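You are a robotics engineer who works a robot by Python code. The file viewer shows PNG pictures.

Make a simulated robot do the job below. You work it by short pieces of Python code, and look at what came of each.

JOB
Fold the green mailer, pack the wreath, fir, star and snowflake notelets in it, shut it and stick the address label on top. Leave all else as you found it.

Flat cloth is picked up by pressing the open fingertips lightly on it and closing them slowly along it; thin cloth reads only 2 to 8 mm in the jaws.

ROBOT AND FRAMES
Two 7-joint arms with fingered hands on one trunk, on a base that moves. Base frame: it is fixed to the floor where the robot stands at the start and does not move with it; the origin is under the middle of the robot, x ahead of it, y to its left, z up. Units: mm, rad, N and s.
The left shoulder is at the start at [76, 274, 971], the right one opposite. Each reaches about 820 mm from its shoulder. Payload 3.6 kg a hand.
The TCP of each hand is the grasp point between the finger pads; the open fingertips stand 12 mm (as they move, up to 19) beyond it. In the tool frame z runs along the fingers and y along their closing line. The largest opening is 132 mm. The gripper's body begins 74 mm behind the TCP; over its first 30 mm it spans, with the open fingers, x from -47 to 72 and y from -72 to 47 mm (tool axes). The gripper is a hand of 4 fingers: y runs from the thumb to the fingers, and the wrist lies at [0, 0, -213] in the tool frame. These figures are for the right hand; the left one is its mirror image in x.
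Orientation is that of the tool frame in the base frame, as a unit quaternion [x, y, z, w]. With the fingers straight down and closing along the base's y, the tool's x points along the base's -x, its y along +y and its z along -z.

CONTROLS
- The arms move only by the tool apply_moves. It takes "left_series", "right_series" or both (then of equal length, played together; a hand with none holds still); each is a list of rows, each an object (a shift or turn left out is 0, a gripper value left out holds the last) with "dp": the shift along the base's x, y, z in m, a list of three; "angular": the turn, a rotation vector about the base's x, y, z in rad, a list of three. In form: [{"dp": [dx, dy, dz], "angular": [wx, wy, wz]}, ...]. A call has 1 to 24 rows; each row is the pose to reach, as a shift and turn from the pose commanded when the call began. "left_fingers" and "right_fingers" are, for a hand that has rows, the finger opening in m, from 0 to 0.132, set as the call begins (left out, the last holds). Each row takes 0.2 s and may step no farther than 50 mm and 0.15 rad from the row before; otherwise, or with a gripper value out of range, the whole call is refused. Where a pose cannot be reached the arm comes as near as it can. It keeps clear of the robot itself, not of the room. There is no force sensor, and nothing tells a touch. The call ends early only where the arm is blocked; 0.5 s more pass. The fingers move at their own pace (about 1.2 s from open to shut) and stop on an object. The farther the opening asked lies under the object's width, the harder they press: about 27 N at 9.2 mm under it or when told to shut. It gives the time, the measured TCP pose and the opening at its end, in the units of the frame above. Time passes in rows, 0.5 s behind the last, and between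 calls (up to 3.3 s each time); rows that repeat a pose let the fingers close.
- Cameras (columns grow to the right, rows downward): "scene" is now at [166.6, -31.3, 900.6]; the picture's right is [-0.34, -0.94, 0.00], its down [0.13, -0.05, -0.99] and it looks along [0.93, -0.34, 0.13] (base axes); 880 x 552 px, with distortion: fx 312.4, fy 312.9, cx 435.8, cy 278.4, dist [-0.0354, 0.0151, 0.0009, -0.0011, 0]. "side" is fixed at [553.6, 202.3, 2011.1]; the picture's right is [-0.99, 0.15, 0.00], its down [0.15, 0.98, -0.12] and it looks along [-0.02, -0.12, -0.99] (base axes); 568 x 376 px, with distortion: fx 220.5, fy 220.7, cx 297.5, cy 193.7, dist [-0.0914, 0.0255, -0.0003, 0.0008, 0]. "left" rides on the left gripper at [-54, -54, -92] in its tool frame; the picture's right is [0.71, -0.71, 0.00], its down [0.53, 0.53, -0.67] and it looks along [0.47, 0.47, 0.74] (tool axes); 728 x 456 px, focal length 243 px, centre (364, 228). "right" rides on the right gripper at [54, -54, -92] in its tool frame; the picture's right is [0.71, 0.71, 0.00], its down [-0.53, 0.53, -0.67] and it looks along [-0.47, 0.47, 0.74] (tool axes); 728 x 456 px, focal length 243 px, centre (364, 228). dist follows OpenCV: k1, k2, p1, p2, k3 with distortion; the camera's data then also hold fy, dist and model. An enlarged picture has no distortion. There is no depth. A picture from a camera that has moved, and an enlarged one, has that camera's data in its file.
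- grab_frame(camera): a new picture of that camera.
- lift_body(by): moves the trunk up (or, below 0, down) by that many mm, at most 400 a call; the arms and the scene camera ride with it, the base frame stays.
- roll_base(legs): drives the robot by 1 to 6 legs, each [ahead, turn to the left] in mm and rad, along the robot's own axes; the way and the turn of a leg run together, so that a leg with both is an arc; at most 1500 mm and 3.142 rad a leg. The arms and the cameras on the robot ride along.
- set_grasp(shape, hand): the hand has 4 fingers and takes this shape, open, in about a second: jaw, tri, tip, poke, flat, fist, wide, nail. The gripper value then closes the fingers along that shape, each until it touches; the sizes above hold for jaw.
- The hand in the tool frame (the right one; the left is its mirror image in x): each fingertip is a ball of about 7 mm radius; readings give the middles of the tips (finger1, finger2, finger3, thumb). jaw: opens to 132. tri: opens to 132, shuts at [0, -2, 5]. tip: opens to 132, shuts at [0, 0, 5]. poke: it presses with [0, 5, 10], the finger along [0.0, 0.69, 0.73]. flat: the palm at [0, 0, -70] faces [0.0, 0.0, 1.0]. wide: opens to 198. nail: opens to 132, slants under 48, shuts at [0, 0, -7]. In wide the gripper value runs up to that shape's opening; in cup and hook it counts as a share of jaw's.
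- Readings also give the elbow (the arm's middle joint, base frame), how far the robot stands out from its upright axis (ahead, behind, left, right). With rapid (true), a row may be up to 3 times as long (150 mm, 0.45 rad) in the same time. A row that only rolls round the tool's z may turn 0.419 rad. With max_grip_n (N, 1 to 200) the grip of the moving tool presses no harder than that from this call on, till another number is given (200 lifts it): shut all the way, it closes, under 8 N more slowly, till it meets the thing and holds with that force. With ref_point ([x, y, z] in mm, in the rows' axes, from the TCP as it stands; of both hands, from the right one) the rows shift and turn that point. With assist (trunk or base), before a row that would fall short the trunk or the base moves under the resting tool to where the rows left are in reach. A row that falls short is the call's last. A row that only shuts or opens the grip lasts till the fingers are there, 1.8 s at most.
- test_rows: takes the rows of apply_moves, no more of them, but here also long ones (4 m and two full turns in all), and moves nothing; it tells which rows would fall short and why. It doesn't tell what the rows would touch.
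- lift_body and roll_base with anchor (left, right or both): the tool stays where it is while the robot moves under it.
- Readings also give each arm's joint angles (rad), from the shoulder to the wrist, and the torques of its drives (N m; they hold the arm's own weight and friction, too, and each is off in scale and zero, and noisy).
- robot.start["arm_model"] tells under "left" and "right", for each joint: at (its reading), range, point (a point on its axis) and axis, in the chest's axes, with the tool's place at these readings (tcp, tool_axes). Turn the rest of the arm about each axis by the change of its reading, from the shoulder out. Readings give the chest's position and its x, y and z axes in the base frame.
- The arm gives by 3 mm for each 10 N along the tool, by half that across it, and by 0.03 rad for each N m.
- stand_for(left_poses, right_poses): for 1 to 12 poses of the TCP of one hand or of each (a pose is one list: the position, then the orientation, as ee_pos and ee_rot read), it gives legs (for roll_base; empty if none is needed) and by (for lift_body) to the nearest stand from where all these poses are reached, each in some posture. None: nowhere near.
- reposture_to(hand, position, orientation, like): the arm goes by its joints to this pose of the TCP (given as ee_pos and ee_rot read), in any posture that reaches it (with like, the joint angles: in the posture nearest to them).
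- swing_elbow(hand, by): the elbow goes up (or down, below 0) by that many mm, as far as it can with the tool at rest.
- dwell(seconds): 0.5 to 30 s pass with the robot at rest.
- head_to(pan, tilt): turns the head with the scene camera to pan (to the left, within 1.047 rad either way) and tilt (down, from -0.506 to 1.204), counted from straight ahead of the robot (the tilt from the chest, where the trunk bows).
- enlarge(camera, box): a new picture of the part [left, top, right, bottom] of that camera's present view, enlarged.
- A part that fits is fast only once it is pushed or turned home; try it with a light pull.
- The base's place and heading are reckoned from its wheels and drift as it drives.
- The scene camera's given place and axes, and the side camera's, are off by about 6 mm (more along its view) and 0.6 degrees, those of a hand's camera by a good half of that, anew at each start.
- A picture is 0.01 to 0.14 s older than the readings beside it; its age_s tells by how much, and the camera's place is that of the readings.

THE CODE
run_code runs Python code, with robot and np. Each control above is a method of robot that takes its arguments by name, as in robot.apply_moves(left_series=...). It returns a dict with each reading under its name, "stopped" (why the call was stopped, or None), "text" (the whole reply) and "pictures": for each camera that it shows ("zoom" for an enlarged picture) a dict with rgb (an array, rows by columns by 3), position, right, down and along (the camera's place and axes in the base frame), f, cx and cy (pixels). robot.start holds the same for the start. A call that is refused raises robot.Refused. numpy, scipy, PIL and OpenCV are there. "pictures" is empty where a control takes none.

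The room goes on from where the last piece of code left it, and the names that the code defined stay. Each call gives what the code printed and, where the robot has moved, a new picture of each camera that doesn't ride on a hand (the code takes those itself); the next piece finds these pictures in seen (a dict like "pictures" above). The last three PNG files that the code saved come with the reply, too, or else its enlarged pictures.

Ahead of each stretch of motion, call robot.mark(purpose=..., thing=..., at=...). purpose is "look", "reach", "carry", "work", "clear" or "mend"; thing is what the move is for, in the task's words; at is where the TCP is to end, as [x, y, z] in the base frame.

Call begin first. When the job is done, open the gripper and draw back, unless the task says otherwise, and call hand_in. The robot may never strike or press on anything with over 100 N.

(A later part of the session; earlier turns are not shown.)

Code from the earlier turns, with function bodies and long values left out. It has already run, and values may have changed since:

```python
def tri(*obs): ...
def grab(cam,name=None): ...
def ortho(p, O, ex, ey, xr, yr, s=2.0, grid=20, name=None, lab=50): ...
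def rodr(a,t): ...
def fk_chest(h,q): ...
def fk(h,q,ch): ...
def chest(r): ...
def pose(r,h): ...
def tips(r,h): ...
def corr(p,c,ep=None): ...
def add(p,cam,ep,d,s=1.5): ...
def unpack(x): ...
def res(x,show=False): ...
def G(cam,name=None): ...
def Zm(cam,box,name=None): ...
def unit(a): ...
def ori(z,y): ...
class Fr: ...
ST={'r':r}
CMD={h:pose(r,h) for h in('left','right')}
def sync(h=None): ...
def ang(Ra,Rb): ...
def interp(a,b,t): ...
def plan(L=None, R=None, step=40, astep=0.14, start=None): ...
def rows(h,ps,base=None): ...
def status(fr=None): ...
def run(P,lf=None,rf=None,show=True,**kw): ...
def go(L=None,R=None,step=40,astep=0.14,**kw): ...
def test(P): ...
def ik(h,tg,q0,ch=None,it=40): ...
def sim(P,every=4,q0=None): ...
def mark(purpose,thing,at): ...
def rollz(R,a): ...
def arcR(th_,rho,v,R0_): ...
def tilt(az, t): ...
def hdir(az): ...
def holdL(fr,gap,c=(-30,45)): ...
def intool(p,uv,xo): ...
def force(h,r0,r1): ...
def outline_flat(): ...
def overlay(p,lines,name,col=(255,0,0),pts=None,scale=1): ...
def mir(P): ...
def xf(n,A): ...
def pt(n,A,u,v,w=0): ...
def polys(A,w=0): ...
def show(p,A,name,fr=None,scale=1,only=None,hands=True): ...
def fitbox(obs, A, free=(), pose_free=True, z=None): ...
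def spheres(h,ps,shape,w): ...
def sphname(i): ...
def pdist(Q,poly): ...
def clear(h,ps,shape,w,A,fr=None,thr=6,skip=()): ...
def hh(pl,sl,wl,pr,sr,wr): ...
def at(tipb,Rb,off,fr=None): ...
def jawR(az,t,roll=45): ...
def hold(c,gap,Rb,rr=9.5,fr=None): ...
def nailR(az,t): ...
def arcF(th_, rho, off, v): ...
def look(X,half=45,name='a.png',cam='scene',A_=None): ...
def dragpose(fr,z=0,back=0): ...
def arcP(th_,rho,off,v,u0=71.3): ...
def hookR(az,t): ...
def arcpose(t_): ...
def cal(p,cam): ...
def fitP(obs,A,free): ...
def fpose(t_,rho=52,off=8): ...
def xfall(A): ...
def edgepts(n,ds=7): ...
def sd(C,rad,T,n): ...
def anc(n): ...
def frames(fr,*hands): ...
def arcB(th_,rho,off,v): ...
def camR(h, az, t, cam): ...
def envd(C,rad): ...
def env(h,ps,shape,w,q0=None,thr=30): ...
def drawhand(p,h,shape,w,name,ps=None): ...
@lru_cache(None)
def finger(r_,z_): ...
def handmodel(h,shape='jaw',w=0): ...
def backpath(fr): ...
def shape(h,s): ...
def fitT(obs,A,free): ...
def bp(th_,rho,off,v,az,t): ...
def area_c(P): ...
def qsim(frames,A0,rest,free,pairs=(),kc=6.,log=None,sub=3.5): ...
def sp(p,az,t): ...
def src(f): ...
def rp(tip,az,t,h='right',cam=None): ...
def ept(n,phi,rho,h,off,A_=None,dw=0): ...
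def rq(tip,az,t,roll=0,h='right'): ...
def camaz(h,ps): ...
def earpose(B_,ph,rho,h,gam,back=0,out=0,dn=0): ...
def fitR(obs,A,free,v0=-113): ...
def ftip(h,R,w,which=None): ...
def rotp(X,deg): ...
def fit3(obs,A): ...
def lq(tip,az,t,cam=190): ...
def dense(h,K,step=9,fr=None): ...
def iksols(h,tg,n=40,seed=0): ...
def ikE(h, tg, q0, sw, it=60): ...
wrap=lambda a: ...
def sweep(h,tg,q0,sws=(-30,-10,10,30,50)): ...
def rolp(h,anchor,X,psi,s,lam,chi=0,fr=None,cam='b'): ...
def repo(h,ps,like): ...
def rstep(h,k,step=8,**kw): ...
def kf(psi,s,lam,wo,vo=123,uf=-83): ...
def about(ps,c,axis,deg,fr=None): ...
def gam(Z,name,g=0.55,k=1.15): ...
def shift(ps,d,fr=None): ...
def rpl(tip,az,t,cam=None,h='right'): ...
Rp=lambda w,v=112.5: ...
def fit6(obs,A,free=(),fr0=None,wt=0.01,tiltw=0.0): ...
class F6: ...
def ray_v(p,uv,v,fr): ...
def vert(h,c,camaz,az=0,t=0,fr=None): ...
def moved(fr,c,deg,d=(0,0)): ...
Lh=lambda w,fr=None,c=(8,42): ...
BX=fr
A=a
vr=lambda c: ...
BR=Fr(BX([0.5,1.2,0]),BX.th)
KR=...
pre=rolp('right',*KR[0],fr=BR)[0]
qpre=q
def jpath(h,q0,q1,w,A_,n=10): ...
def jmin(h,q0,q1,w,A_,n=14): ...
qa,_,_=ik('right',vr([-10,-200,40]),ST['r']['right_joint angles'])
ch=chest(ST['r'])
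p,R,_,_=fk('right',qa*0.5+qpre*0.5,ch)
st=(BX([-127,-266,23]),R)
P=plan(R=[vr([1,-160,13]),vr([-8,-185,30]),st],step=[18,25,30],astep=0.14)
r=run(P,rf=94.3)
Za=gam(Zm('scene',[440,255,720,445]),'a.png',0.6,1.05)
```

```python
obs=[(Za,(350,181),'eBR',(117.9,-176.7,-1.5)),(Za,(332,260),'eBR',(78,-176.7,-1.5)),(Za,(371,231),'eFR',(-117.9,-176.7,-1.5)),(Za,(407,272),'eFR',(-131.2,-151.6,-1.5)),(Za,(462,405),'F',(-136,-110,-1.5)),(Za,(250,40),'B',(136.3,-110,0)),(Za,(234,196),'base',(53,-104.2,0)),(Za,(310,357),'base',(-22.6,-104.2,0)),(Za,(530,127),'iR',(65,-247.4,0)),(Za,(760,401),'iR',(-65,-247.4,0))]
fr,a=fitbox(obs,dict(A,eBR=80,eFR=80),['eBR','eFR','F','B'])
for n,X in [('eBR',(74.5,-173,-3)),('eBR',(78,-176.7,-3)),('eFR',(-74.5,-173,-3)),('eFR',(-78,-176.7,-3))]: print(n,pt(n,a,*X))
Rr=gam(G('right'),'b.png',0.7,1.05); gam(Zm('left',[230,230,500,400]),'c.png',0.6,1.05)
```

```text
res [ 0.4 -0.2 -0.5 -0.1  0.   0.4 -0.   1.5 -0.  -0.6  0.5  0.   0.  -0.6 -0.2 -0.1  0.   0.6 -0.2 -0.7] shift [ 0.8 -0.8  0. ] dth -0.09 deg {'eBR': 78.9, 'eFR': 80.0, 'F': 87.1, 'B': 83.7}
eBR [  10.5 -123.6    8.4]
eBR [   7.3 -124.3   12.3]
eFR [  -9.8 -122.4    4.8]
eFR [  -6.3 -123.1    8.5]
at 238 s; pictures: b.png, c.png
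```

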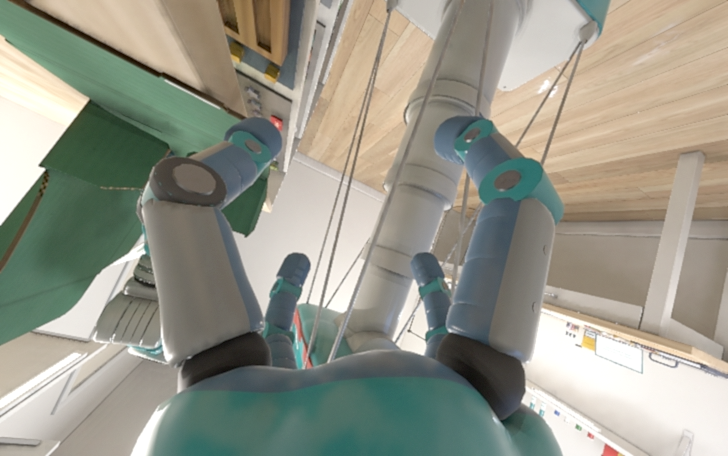

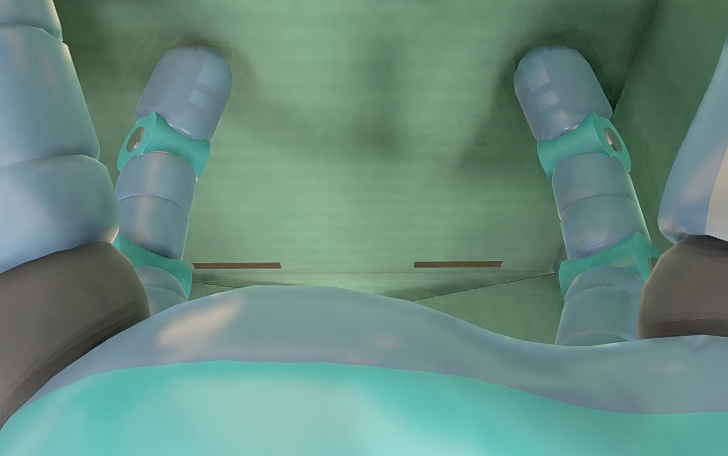

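```python
A=a; A.update(oR=0,sR=0,iR=0)
r=repo('right',pre,qpre)
Rr=gam(G('right'),'b.png',0.7,1.05); show(Rr,A,'b.png',only=['iR','sR','oR','F','eFR'],scale=1)
print(BX.inv(tips(r,'right')))
ps,ws,ix=dense('right',KR,fr=BR)
P={'right':[p_ for p_,i in zip(ps,ix) if i<=6]}; test(P); sim(P,5)
```

```text
L tcp [ 9.7 39.5 12.6] err [ 1.2 -0.4 10.9] aerr 0.007 w 95.9 q [1.46, 0.22, -1.79, 1.58, 1.4, -1.07, -0.71] elb [ 348.3  239.  1174.7]
   tau [4.61, 1.85, -1.37, -2.93, -0.32, 0.48, 0.25]
R tcp [-141.1 -219.7  -42.7] err [1.2 0.1 0.4] aerr 0.005 w 94.3 q [-0.0, 1.26, -1.49, 2.01, -1.73, -0.65, -0.07] elb [  25.8 -572.8 1091. ]
   tau [1.2, 8.05, 0.51, 2.06, -0.4, -0.19, -0.1]
t 240.6 chest [150.8, 5.7, 1212.9] stopped None
[[-122.7 -255.4  -79. ]
 [-177.8 -202.1  -78.8]
 [-152.3 -177.2  -12. ]
 [ -98.  -229.9  -12.2]]
every row is in reach
right fingertips at the last pose, as now bent (base frame): [[424.0, -225.0, 819.0], [362.0, -183.0, 818.0], [380.0, -156.0, 887.0], [443.0, -198.0, 887.0]]
r 0 tcp [ 186.5 -264.5  755.9] e 0.1 [0.01, 1.24, -1.48, 1.99, -1.73, -0.64, -0.06] elb [  27.2 -568.2 1085. ] wr [  49.  -392.6  855.9]
r 5 tcp [ 217.3 -251.9  744.7] e 0.1 [0.06, 1.18, -1.45, 1.95, -1.66, -0.59, -0.08] elb [  40.4 -559.6 1068.3] wr [  79.7 -380.1  844.6]
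r 10 tcp [ 225.  -249.   774.3] e 0.1 [0.06, 1.24, -1.42, 2.06, -1.56, -0.56, -0.18] elb [  41.4 -568.4 1086.6] wr [  87.5 -377.2  874.2]
r 15 tcp [ 225.1 -246.4  810.5] e 0.1 [0.06, 1.33, -1.4, 2.21, -1.44, -0.55, -0.29] elb [  40.8 -578.1 1110.9] wr [  87.5 -374.6  910.4]
r 20 tcp [ 228.8 -232.1  842.1] e 0.0 [0.09, 1.37, -1.4, 2.31, -1.34, -0.52, -0.39] elb [  47.1 -582.7 1126.2] wr [  95.8 -366.6  939.8]
r 22 tcp [ 231.5 -224.5  854.9] e 0.0 [0.13, 1.4, -1.38, 2.33, -1.43, -0.45, -0.31] elb [  52.8 -584.8 1135.4] wr [ 108.5 -371.   948.2]
at 241 s; pictures: scene, side, b.png
```

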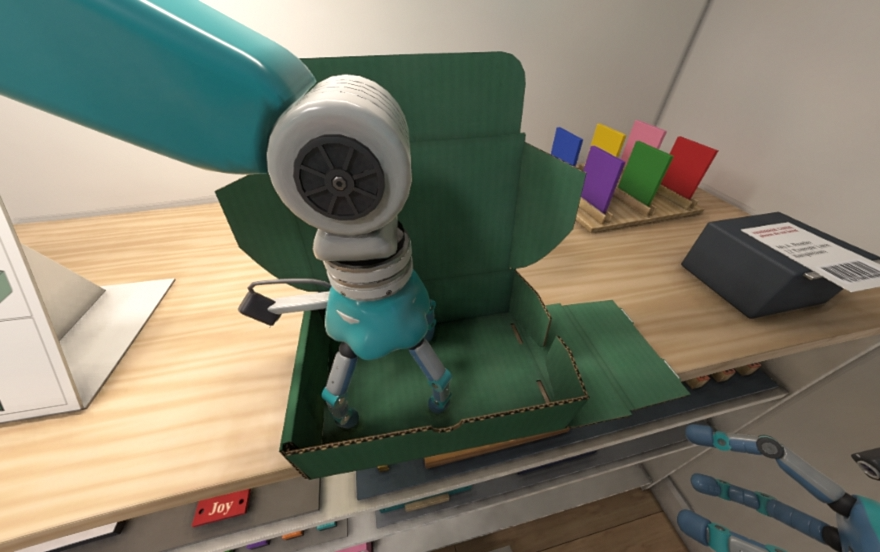

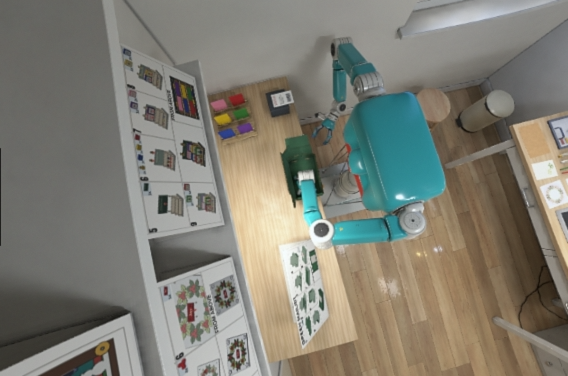

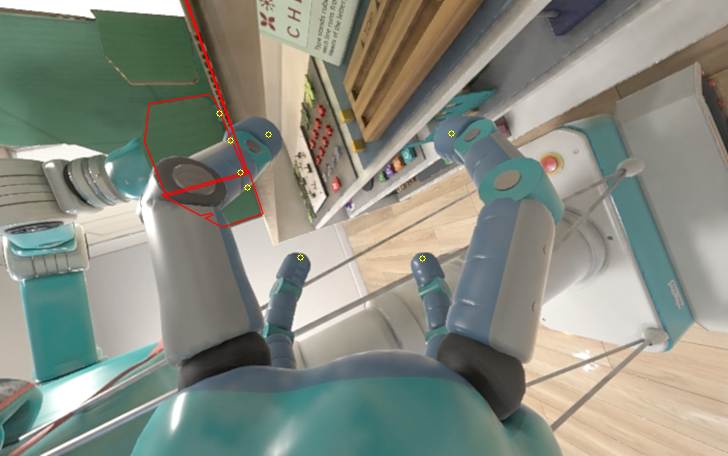

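```python
def seg(i0,i1): return {'right':[p_ for p_,i in zip(ps,ix) if i0<i<=i1]}
r_freeR=ST['r']
mark('work','green mailer: fold the right side wall up',seg(0,5)['right'][-1][0])
r=run(seg(0,5))
print(BX.inv(tips(r,'right')))
Za=gam(Zm('scene',[440,235,740,445]),'a.png',0.6,1.05); Rr=gam(G('right'),'b.png',0.7,1.05); Ll=gam(Zm('left',[230,230,500,400]),'c.png',0.6,1.05)
```

```text
L tcp [ 9.8 39.4 12.6] err [ 1.3 -0.5 10.9] aerr 0.002 w 95.8 q [1.46, 0.22, -1.79, 1.58, 1.4, -1.07, -0.7] elb [ 348.3  239.  1174.7]
   tau [4.76, 1.84, -1.42, -2.95, -0.31, 0.55, 0.24]
R tcp [ -97.3 -186.1   34. ] err [-0.1  0.7  1.1] aerr 0.004 w 94.6 q [0.09, 1.36, -1.41, 2.31, -1.3, -0.57, -0.43] elb [  48.  -579.  1123.6]
   tau [3.34, 8.32, 1.88, 3.3, -0.73, -0.13, -0.21]
t 244.9 chest [150.8, 5.8, 1213.3] stopped None
[[ -79.  -221.8   -2.5]
 [-134.1 -168.3   -2. ]
 [-108.4 -143.6   64.8]
 [ -54.6 -195.3   64.5]]
at 245 s; pictures: scene, side, a.png, b.png, c.png
```

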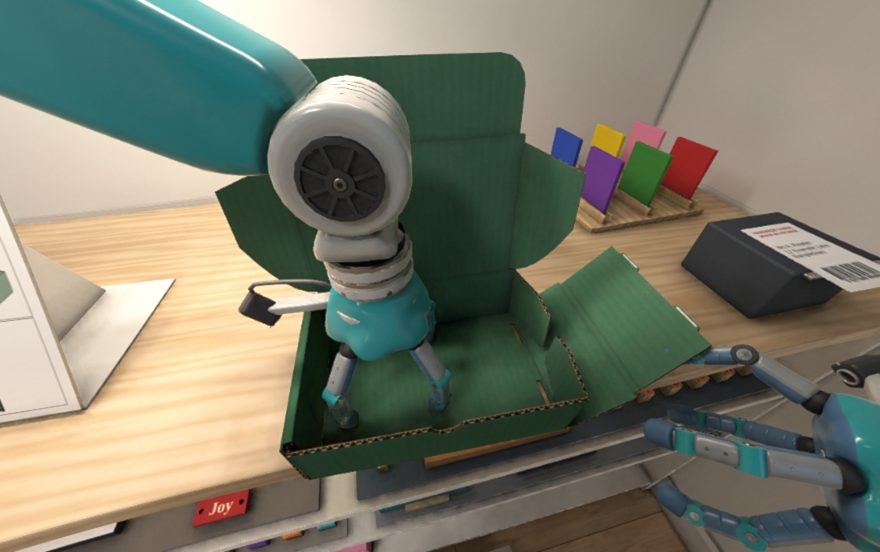

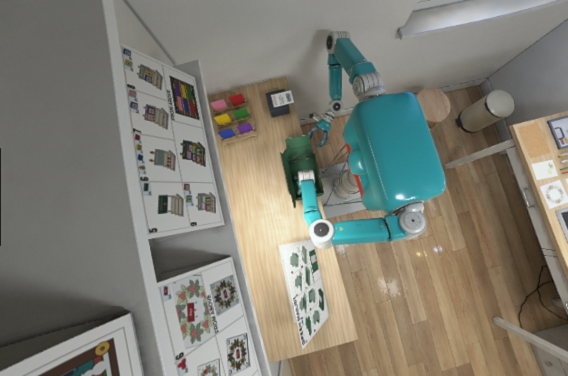

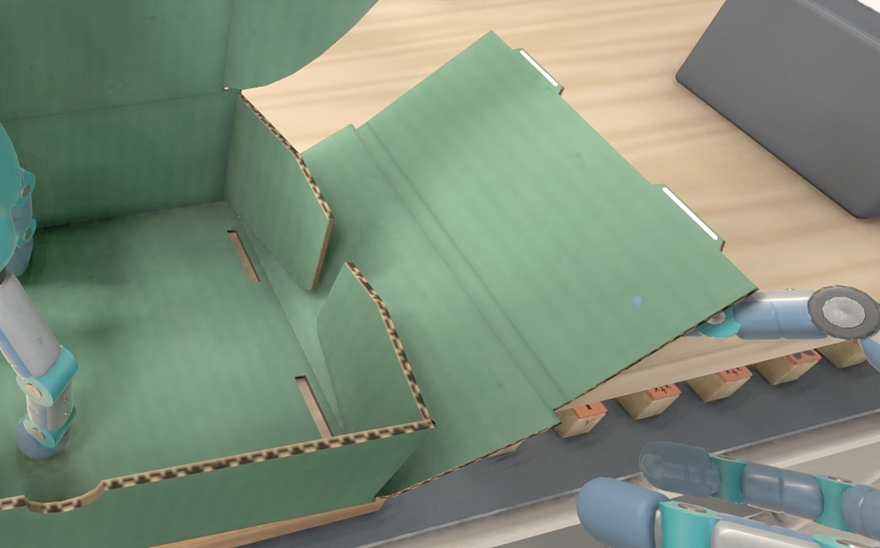

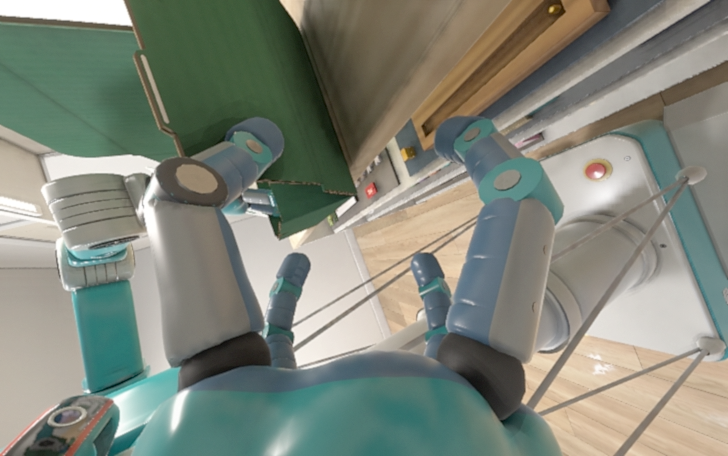

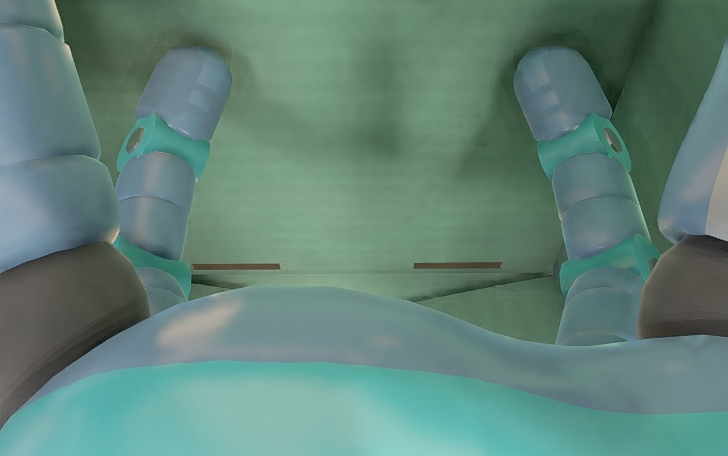

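```python
obs=[(Za,(331,215),'eBR',(117.9,-176.7,-1.5)),(Za,(315,290),'eBR',(78,-176.7,-1.5)),(Za,(349,264),'eFR',(-117.9,-176.7,-1.5)),(Za,(433,424),'F',(-136,-110,-1.5)),(Za,(240,91),'B',(136.3,-110,0)),(Za,(227,232),'base',(53,-104.2,0)),(Za,(295,378),'base',(-22.6,-104.2,0)),(Za,(491,31),'iR',(65,-247.4,0)),(Za,(757,290),'iR',(-65,-247.4,0)),(Za,(352,125),'oR',(72,-178.7,0)),(Za,(560,422),'oR',(-72,-178.7,0))]
fr,a=fitbox(obs,dict(A,oR=30,sR=14,iR=14),['eBR','eFR','F','B','oR','sR','iR'])
r=run(seg(5,7))
print(force('right',r_freeR,r))
Za=gam(Zm('scene',[440,215,740,445]),'a.png',0.6,1.05); Rr=gam(G('right'),'b.png',0.7,1.05); Ll=gam(Zm('left',[230,230,500,400]),'c.png',0.6,1.05)
```

```text
res [ 0.2  0.2 -0.3 -0.6  0.   1.1  0.1 -0.1  0.4 -0.1 -0.1 -0.2 -0.1  0.4  0.6  0.5 -0.5 -0.7 -0.1  0.2 -0.1 -0.1] shift [-0.1 -0.7  0. ] dth -0.06 deg {'eBR': 79.0, 'eFR': 80.7, 'F': 86.7, 'B': 82.5, 'oR': 36.8, 'sR': -7.4, 'iR': 21.2}
L tcp [ 9.8 39.4 12.6] err [ 1.3 -0.5 10.9] aerr 0.005 w 95.8 q [1.45, 0.22, -1.79, 1.58, 1.4, -1.07, -0.7] elb [ 348.8  239.8 1172.4]
   tau [4.22, 2.38, -1.26, -3.11, -0.32, 0.58, 0.22]
R tcp [ -84.2 -165.1   61. ] err [ 0.1 -1.3 -0.1] aerr 0.002 w 94.7 q [0.3, 1.42, -1.45, 2.26, -1.94, -0.34, 0.22] elb [  83.6 -585.4 1147.8]
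   tau [4.8, 7.59, 2.59, 2.77, -0.28, -0.36, -0.15]
t 246.5 chest [150.9, 5.8, 1213.3] stopped None
[-6.1 -4.4  1.1]
at 247 s; pictures: scene, side, a.png, b.png, c.png
```

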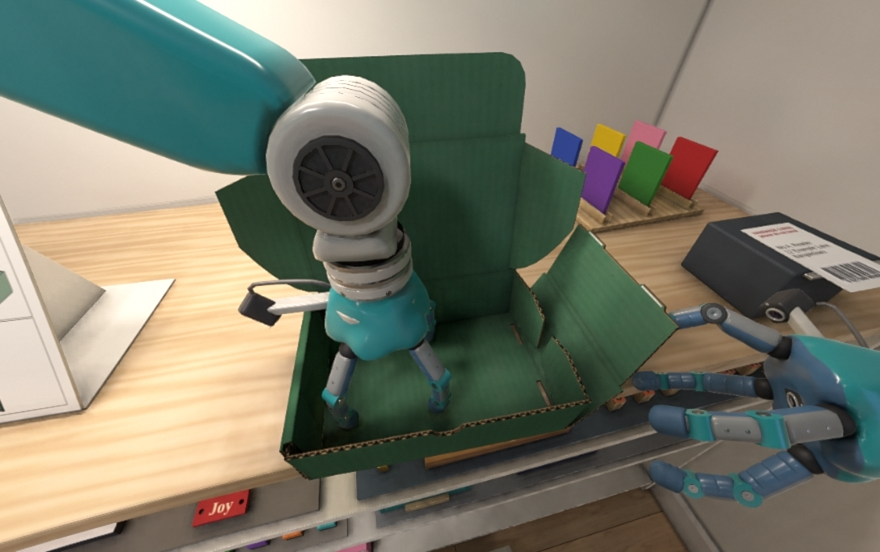

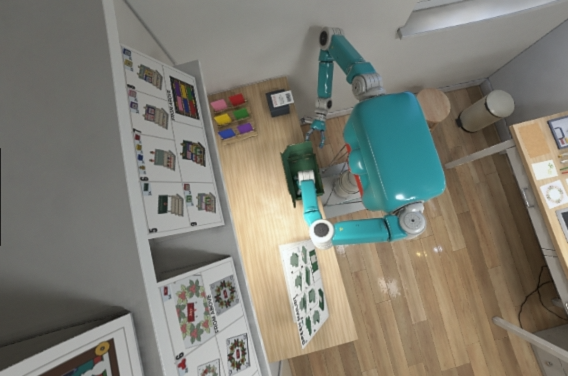

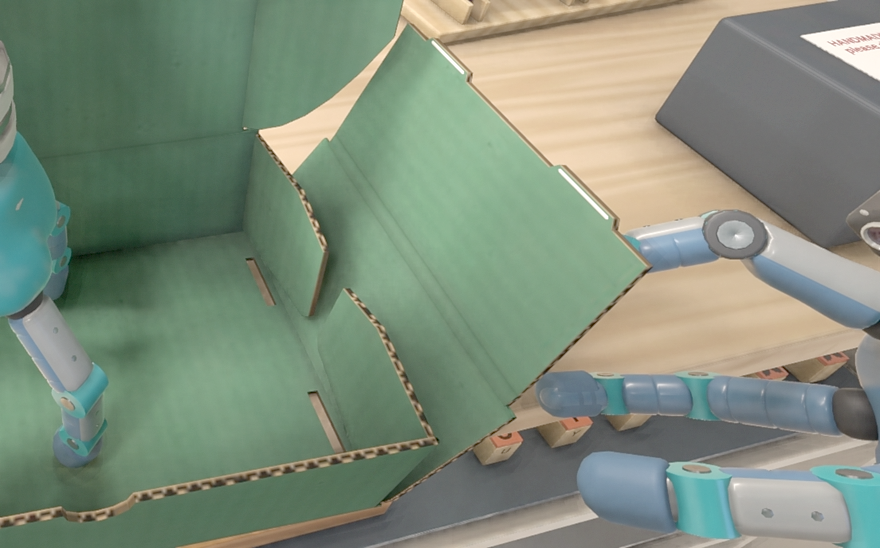

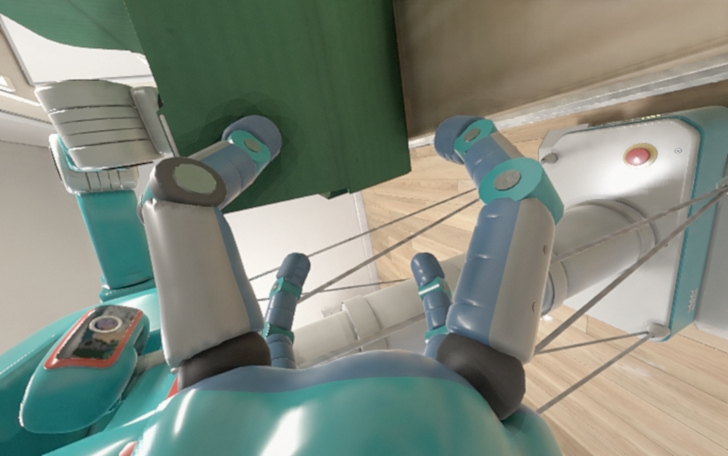

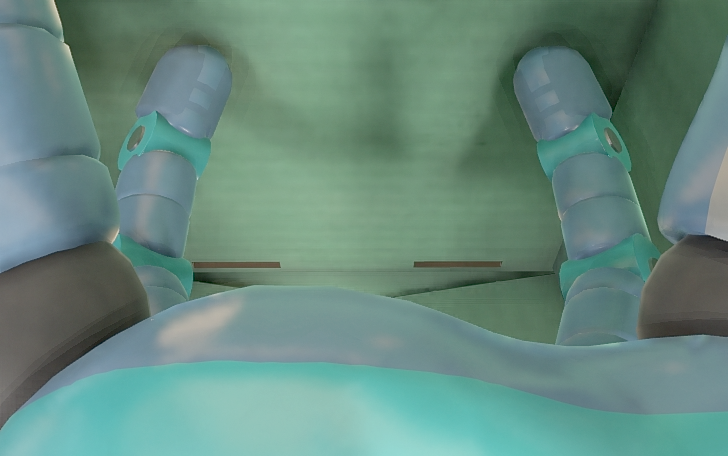

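```python
obs=[(Za,(325,250),'eBR',(117.9,-176.7,-1.5)),(Za,(312,316),'eBR',(78,-176.7,-1.5)),(Za,(347,290),'eFR',(-117.9,-176.7,-1.5)),(Za,(436,441),'F',(-136,-110,-1.5)),(Za,(257,131),'B',(136.3,-110,0)),(Za,(245,259),'base',(53,-104.2,0)),(Za,(307,392),'base',(-22.6,-104.2,0)),(Za,(408,25),'iR',(65,-247.4,0)),(Za,(647,269),'iR',(-65,-247.4,0)),(Za,(325,139),'oR',(72,-178.7,0)),(Za,(513,416),'oR',(-72,-178.7,0))]
fr,a=fitbox(obs,dict(a,oR=47,sR=20,iR=20),['eBR','eFR','F','B','oR','sR','iR'])
print(BX.inv(tips(ST['r'],'right')))
P=seg(7,13); test(P); sim(P,3)
```

```text
res [ 0.5 -0.1 -0.6 -0.1  0.   0.5  0.4 -0.2  0.3 -0.  -0.4 -0.1 -0.2  0.4  0.4  0.6 -0.4 -0.7  0.   0.3 -0.1  0.2] shift [ 0.1 -0.5  0. ] dth 0.13 deg {'eBR': 84.8, 'eFR': 85.0, 'F': 84.6, 'B': 83.2, 'oR': 61.6, 'sR': -9.3, 'iR': 24.0}
[[ -53.9 -189.9   23.6]
 [-123.3 -157.2   24. ]
 [-109.7 -131.1   93.7]
 [ -41.5 -163.1   93.9]]
every row is in reach
right fingertips at the last pose, as now bent (base frame): [[460.0, -135.0, 839.0], [385.0, -141.0, 839.0], [381.0, -79.0, 884.0], [457.0, -74.0, 883.0]]
r 0 tcp [ 244.2 -209.6  865. ] e 0.0 [0.42, 1.42, -1.55, 2.22, -2.14, -0.35, 0.43] elb [  99.8 -581.5 1152.9] wr [ 165.2 -390.   945.8]
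r 3 tcp [ 252.4 -198.1  868.5] e 0.0 [0.78, 1.36, -1.85, 2.11, -2.53, -0.45, 0.84] elb [ 158.  -566.1 1170. ] wr [ 215.6 -393.5  944.8]
r 6 tcp [ 257.6 -182.   874.5] e 0.0 [0.99, 1.29, -1.99, 2.08, -2.67, -0.47, 1.02] elb [ 196.4 -548.9 1182.4] wr [ 250.7 -379.3  954.2]
r 9 tcp [ 259.  -157.   881.3] e 0.0 [1.06, 1.27, -1.97, 2.21, -2.63, -0.2, 1.05] elb [ 210.3 -541.7 1192.3] wr [ 252.5 -341.2  987.7]
r 12 tcp [ 260.7 -147.   872.5] e 0.0 [1.21, 1.19, -2.0, 2.32, -2.56, 0.19, 1.12] elb [ 242.1 -519.9 1207.5] wr [ 255.4 -295.7 1024.8]
r 14 tcp [ 261.5 -142.9  865.9] e 0.0 [1.29, 1.1, -2.01, 2.35, -2.5, 0.4, 1.17] elb [ 267.2 -497.2 1212.8] wr [ 257.2 -264.9 1040.2]
at 247 s; pictures: scene, side
```

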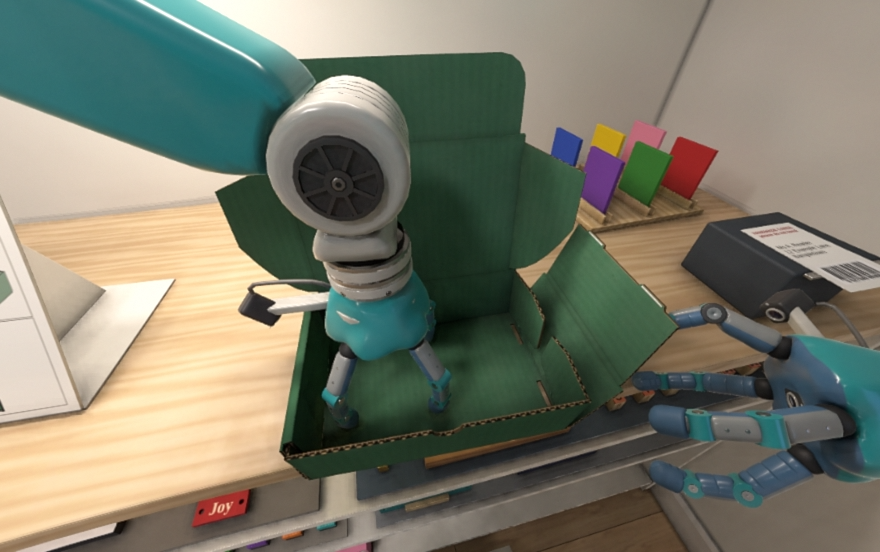

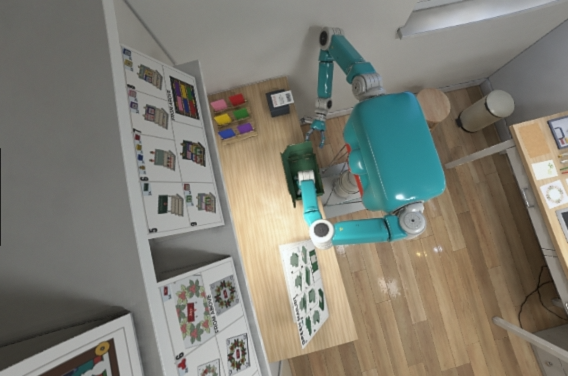

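```python
A=a
P=seg(7,19); test(P)
mark('work','green mailer: right wall upright, roll its inner wall over',seg(7,13)['right'][-1][0])
r=run(seg(7,11))
print(BX.inv(tips(r,'right')))
Za=gam(Zm('scene',[440,215,740,445]),'a.png',0.6,1.05); Rr=gam(G('right'),'b.png',0.7,1.05)
```

```text
every row is in reach
right fingertips at the last pose, as now bent (base frame): [[462.0, -161.0, 827.0], [386.0, -166.0, 827.0], [381.0, -90.0, 834.0], [458.0, -85.0, 833.0]]
L tcp [ 9.7 39.4 12.4] err [ 1.2 -0.5 10.7] aerr 0.004 w 95.0 q [1.45, 0.22, -1.79, 1.58, 1.4, -1.07, -0.7] elb [ 349.7  240.6 1171.4]
   tau [4.81, 2.6, -0.89, -2.57, -0.29, 0.86, 0.24]
R tcp [ -66.7 -109.4   78.6] err [ 1.8 -2.6  0.1] aerr 0.011 w 95.3 q [1.11, 1.26, -2.03, 2.21, -2.47, -0.23, 0.89] elb [ 216.2 -540.  1201.1]
   tau [11.49, 2.92, 4.86, 2.5, 0.01, -0.39, -0.15]
t 249.0 chest [150.7, 5.3, 1213.4] stopped None
[[ -28.6 -123.    42.6]
 [-105.3 -123.4   42.8]
 [-104.5  -86.1  108.7]
 [ -25.8  -84.7  111.2]]
at 249 s; pictures: scene, side, a.png, b.png
```

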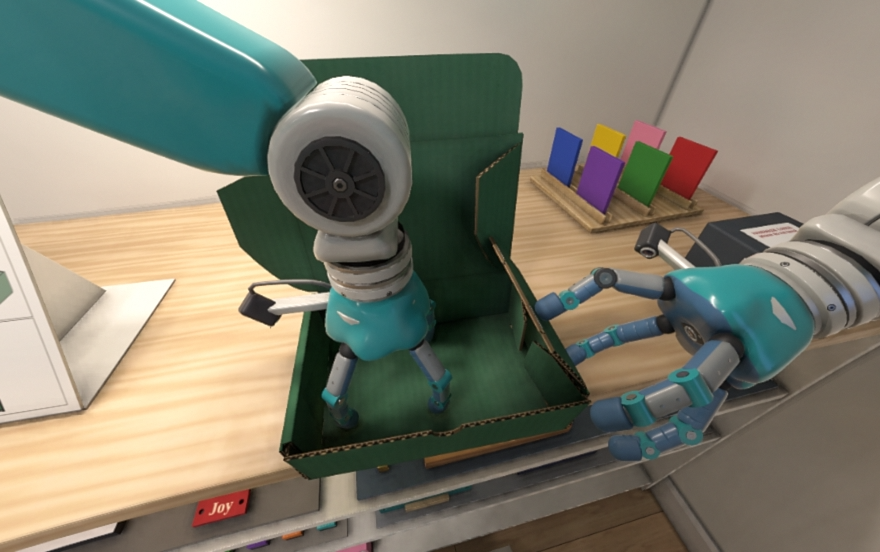

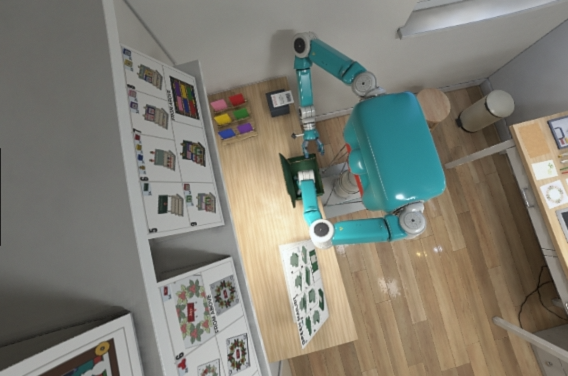

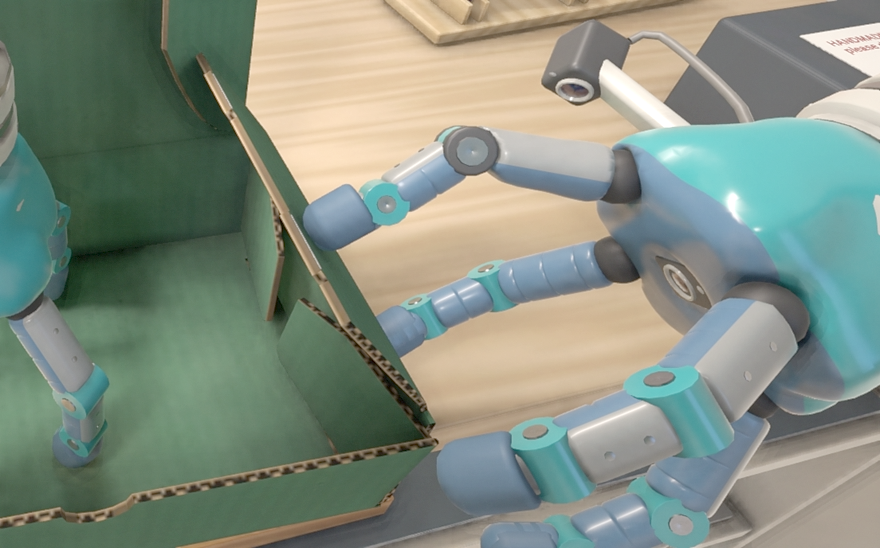

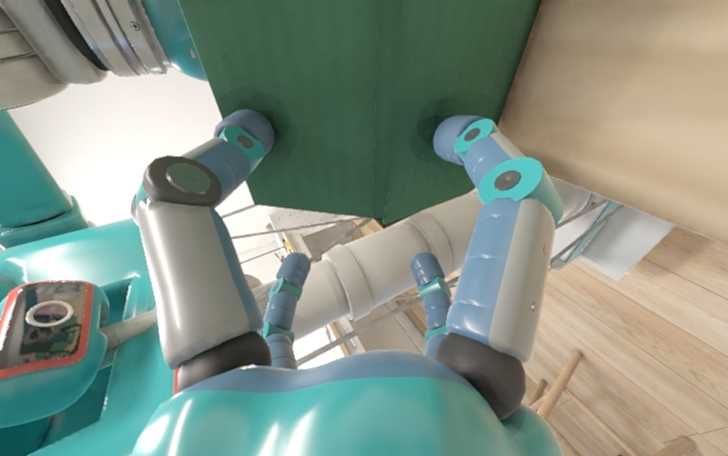

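```python
S=G('scene'); Zd=gam(Zm('scene',[440,120,600,300]),'b.png',0.6,1.05)
obs=[(Za,(282,255),'eBR',(117.9,-176.7,-1.5)),(Za,(302,299),'eFR',(-117.9,-176.7,-1.5)),(Za,(436,441),'F',(-136,-110,-1.5)),(Za,(197,56),'iR',(65,-247.4,0)),(Za,(340,326),'iR',(-65,-247.4,0)),(Za,(431,423),'oR',(-72,-178.7,-1.5)),(Za,(163,50),'dR',(197,-157,0)),(S,(521,133),'lid',(273,-102,0)),(S,(477,176),'dR',(248,-157,0)),(S,(218,190),'dL',(248,157,0)),(S,(288,459),'F',(-136,110,-1.5))]
fr,a=fitbox(obs,dict(A,oR=90,sR=18,iR=18,dR=105),['eBR','eFR','F','lid','oR','sR','iR','dR'])
show(S,a,'a.png',fr=fr,scale=2,only=['iR','sR','oR','dR','lid','B','tuck','eBR','eFR'])
```

```text
res [-0.  -0.5  0.3  0.7  1.3 -0.8 -0.7  0.7  0.4 -0.6 -0.1 -0.6  0.8 -2.5  0.3  3.2  0.3 -0.5  0.4  1.8 -2.5 -0.3] shift [ 0.4 -1.7  0. ] dth 0.07 deg {'eBR': 101.8, 'eFR': 102.3, 'F': 84.6, 'lid': -3.9, 'oR': 92.7, 'sR': 16.7, 'iR': 18.2, 'dR': 148.4}
at 249 s; pictures: b.png, a.png
```

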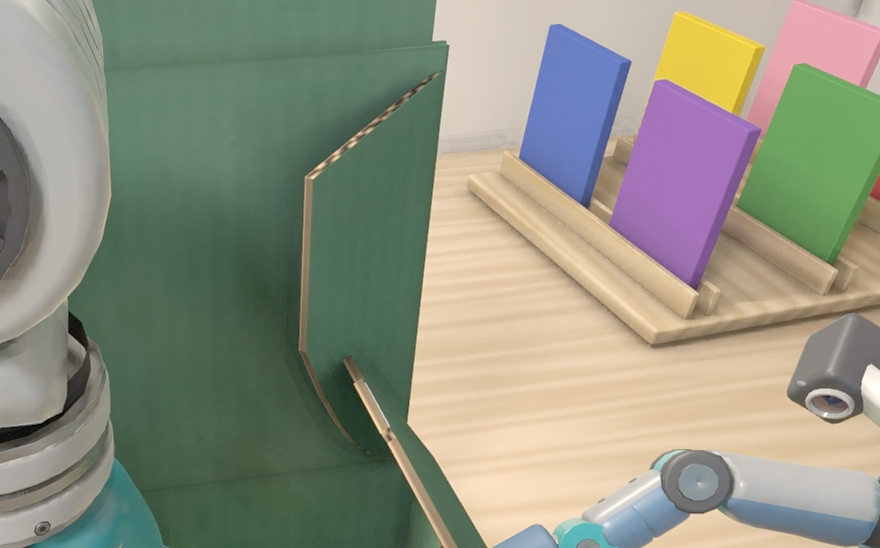

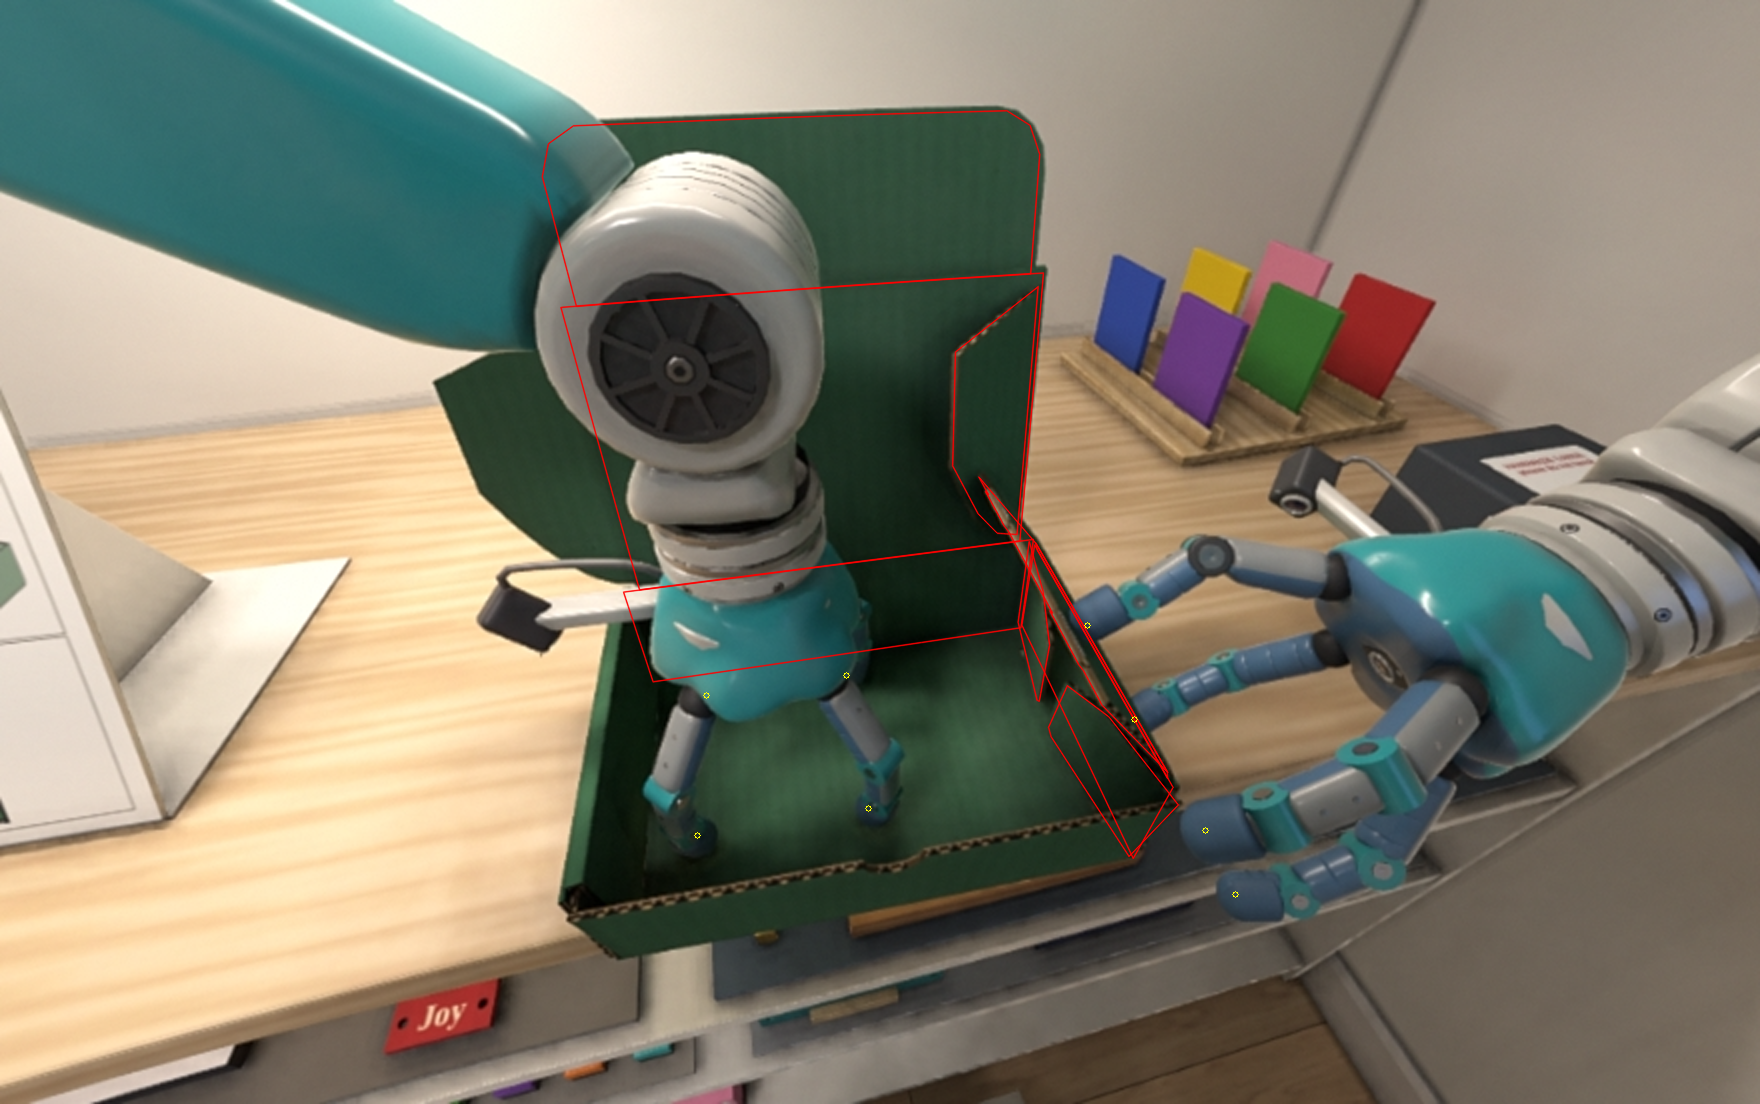

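```python
A=a
KR[12]=('OB',(-30,124.5,41),131,76,0,0); KR[13]=('OB',(-29,125,37),145,76,0,0)
ps,ws,ix=dense('right',KR,fr=BR)
r=run(seg(11,13))
print(BX.inv(tips(r,'right')))
Za=gam(Zm('scene',[440,215,740,445]),'a.png',0.6,1.05); Rr=gam(G('right'),'b.png',0.7,1.05); Ll=gam(Zm('left',[230,230,500,400]),'c.png',0.6,1.05)
```

```text
L tcp [ 9.6 39.4 12.7] err [ 1.1 -0.5 11. ] aerr 0.007 w 96.1 q [1.46, 0.22, -1.78, 1.59, 1.4, -1.07, -0.7] elb [ 346.5  238.6 1171.4]
   tau [4.7, 2.33, -1.23, -2.41, -0.18, 0.46, 0.22]
R tcp [-67.2 -96.4  63.7] err [-0.7 -0.8  0.6] aerr 0.008 w 94.6 q [1.21, 1.14, -1.91, 2.37, -2.4, 0.45, 1.04] elb [ 256.5 -511.4 1200.4]
   tau [11.55, 4.45, 3.44, 1.61, 0.2, -0.09, -0.15]
t 250.5 chest [150.7, 5.2, 1210.6] stopped None
[[ -29.  -124.1   36.9]
 [-105.8 -124.5   37.4]
 [-105.   -62.5   81. ]
 [ -29.8  -63.6   81.9]]
at 251 s; pictures: scene, side, a.png, b.png, c.png
```

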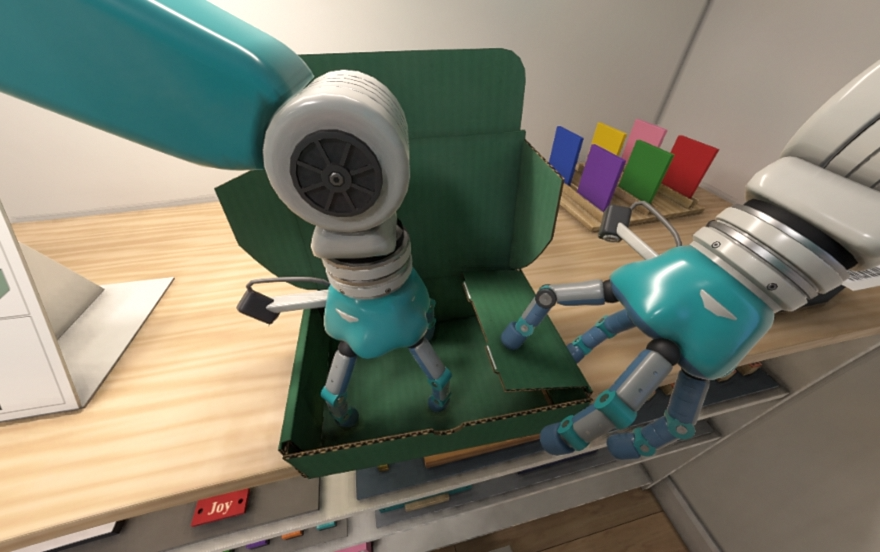

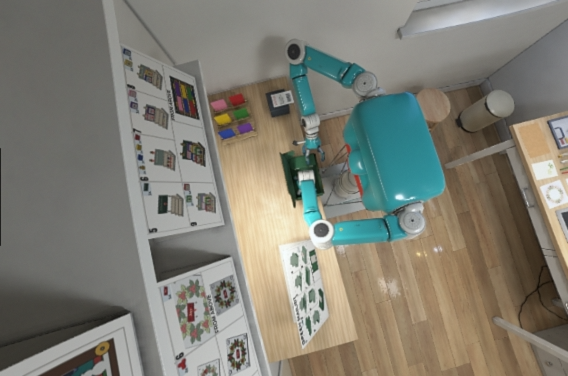

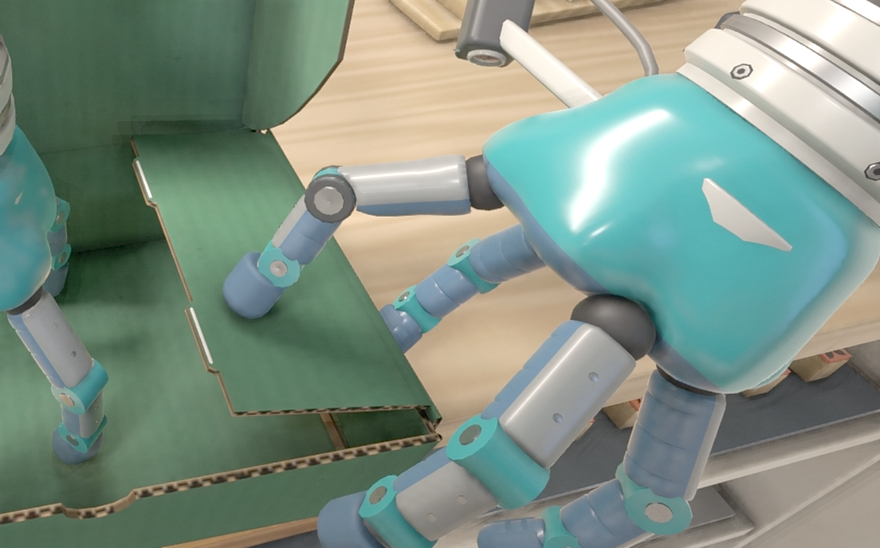

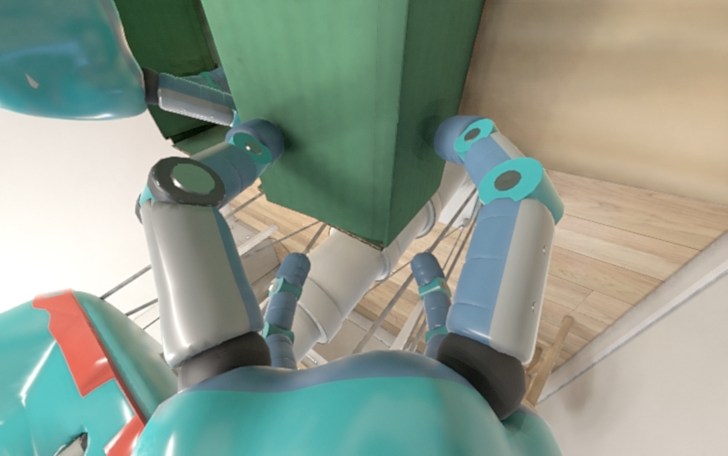

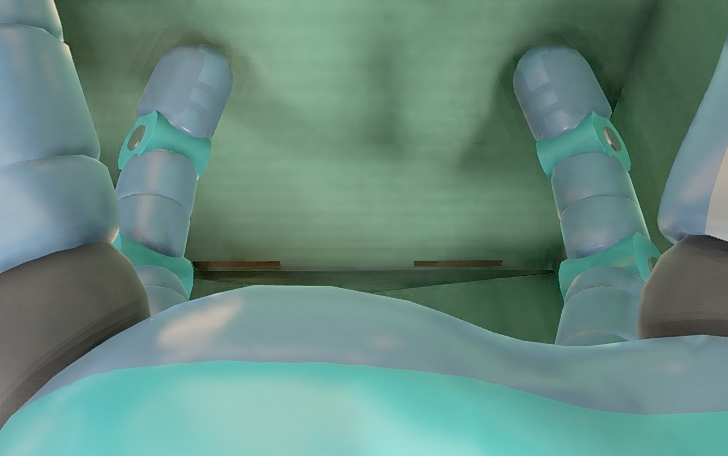

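```python
KR[14:]=[('OB',(-33,125.5,35),150,66,0,0),('OB',(-38,125.5,33),158,57,0,0),('OB',(-42,125,31),166,50,0,0),('OB',(-45,125,29),172,43,0,0),('OB',(-48,125,28),176,35,0,0),('OB',(-54,123,28),176,26,0,0)]
def rstp(k,**kw):
    ps_,w_,tp=rolp('right',*k,fr=BR); return run(plan(R=[ps_],step=8,astep=0.07),rf=w_,show=False,**kw)
mark('work','green mailer: roll the right inner wall down',rolp('right',*KR[-1],fr=BR)[0][0])
for k in KR[14:17]:
    r=rstp(k); print(np.round(BX.inv(tips(r,'right')),1).tolist(),r['right_width'],(pose(r,'right')[0]-CMD['right'][0])@BX.R)
status()
Za=gam(Zm('scene',[440,215,740,445]),'a.png',0.6,1.05); Rr=gam(G('right'),'b.png',0.7,1.05); Ll=gam(Zm('left',[230,230,500,400]),'c.png',0.6,1.05)
```

```text
[[-34.2, -124.1, 37.2], [-97.4, -124.4, 37.2], [-97.9, -69.1, 69.2], [-30.1, -65.2, 71.6]] 81.9 [-0.9 -0.5  1.8]
[[-34.9, -125.5, 33.2], [-93.4, -124.4, 33.6], [-93.2, -71.7, 55.4], [-35.7, -71.3, 55.7]] 68.5 [1.1 0.  0.9]
[[-43.7, -120.5, 35.7], [-85.7, -120.5, 35.5], [-85.3, -80.1, 46.7], [-38.8, -73.6, 45.9]] 57.0 [1.3 0.  2.4]
L tcp [ 9.6 39.3 12.7] err [ 1.1 -0.6 11. ] aerr 0.000 w 95.5 q [1.46, 0.22, -1.79, 1.58, 1.4, -1.07, -0.7] elb [ 347.7  236.8 1173.2]
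   tau [3.71, 2.73, -1.35, -3.05, -0.42, 0.52, 0.18]
R tcp [ -65.2 -100.8   44.5] err [1.3 0.  2.4] aerr 0.008 w 57.0 q [1.32, 0.9, -1.92, 2.34, -2.27, 0.87, 1.17] elb [ 305.2 -446.1 1199.5]
   tau [10.58, 3.42, 1.81, 1.57, 0.54, 0.18, -0.09]
t 253.5 chest [150.0, 4.8, 1215.1] stopped None
at 254 s; pictures: scene, side, a.png, b.png, c.png
```

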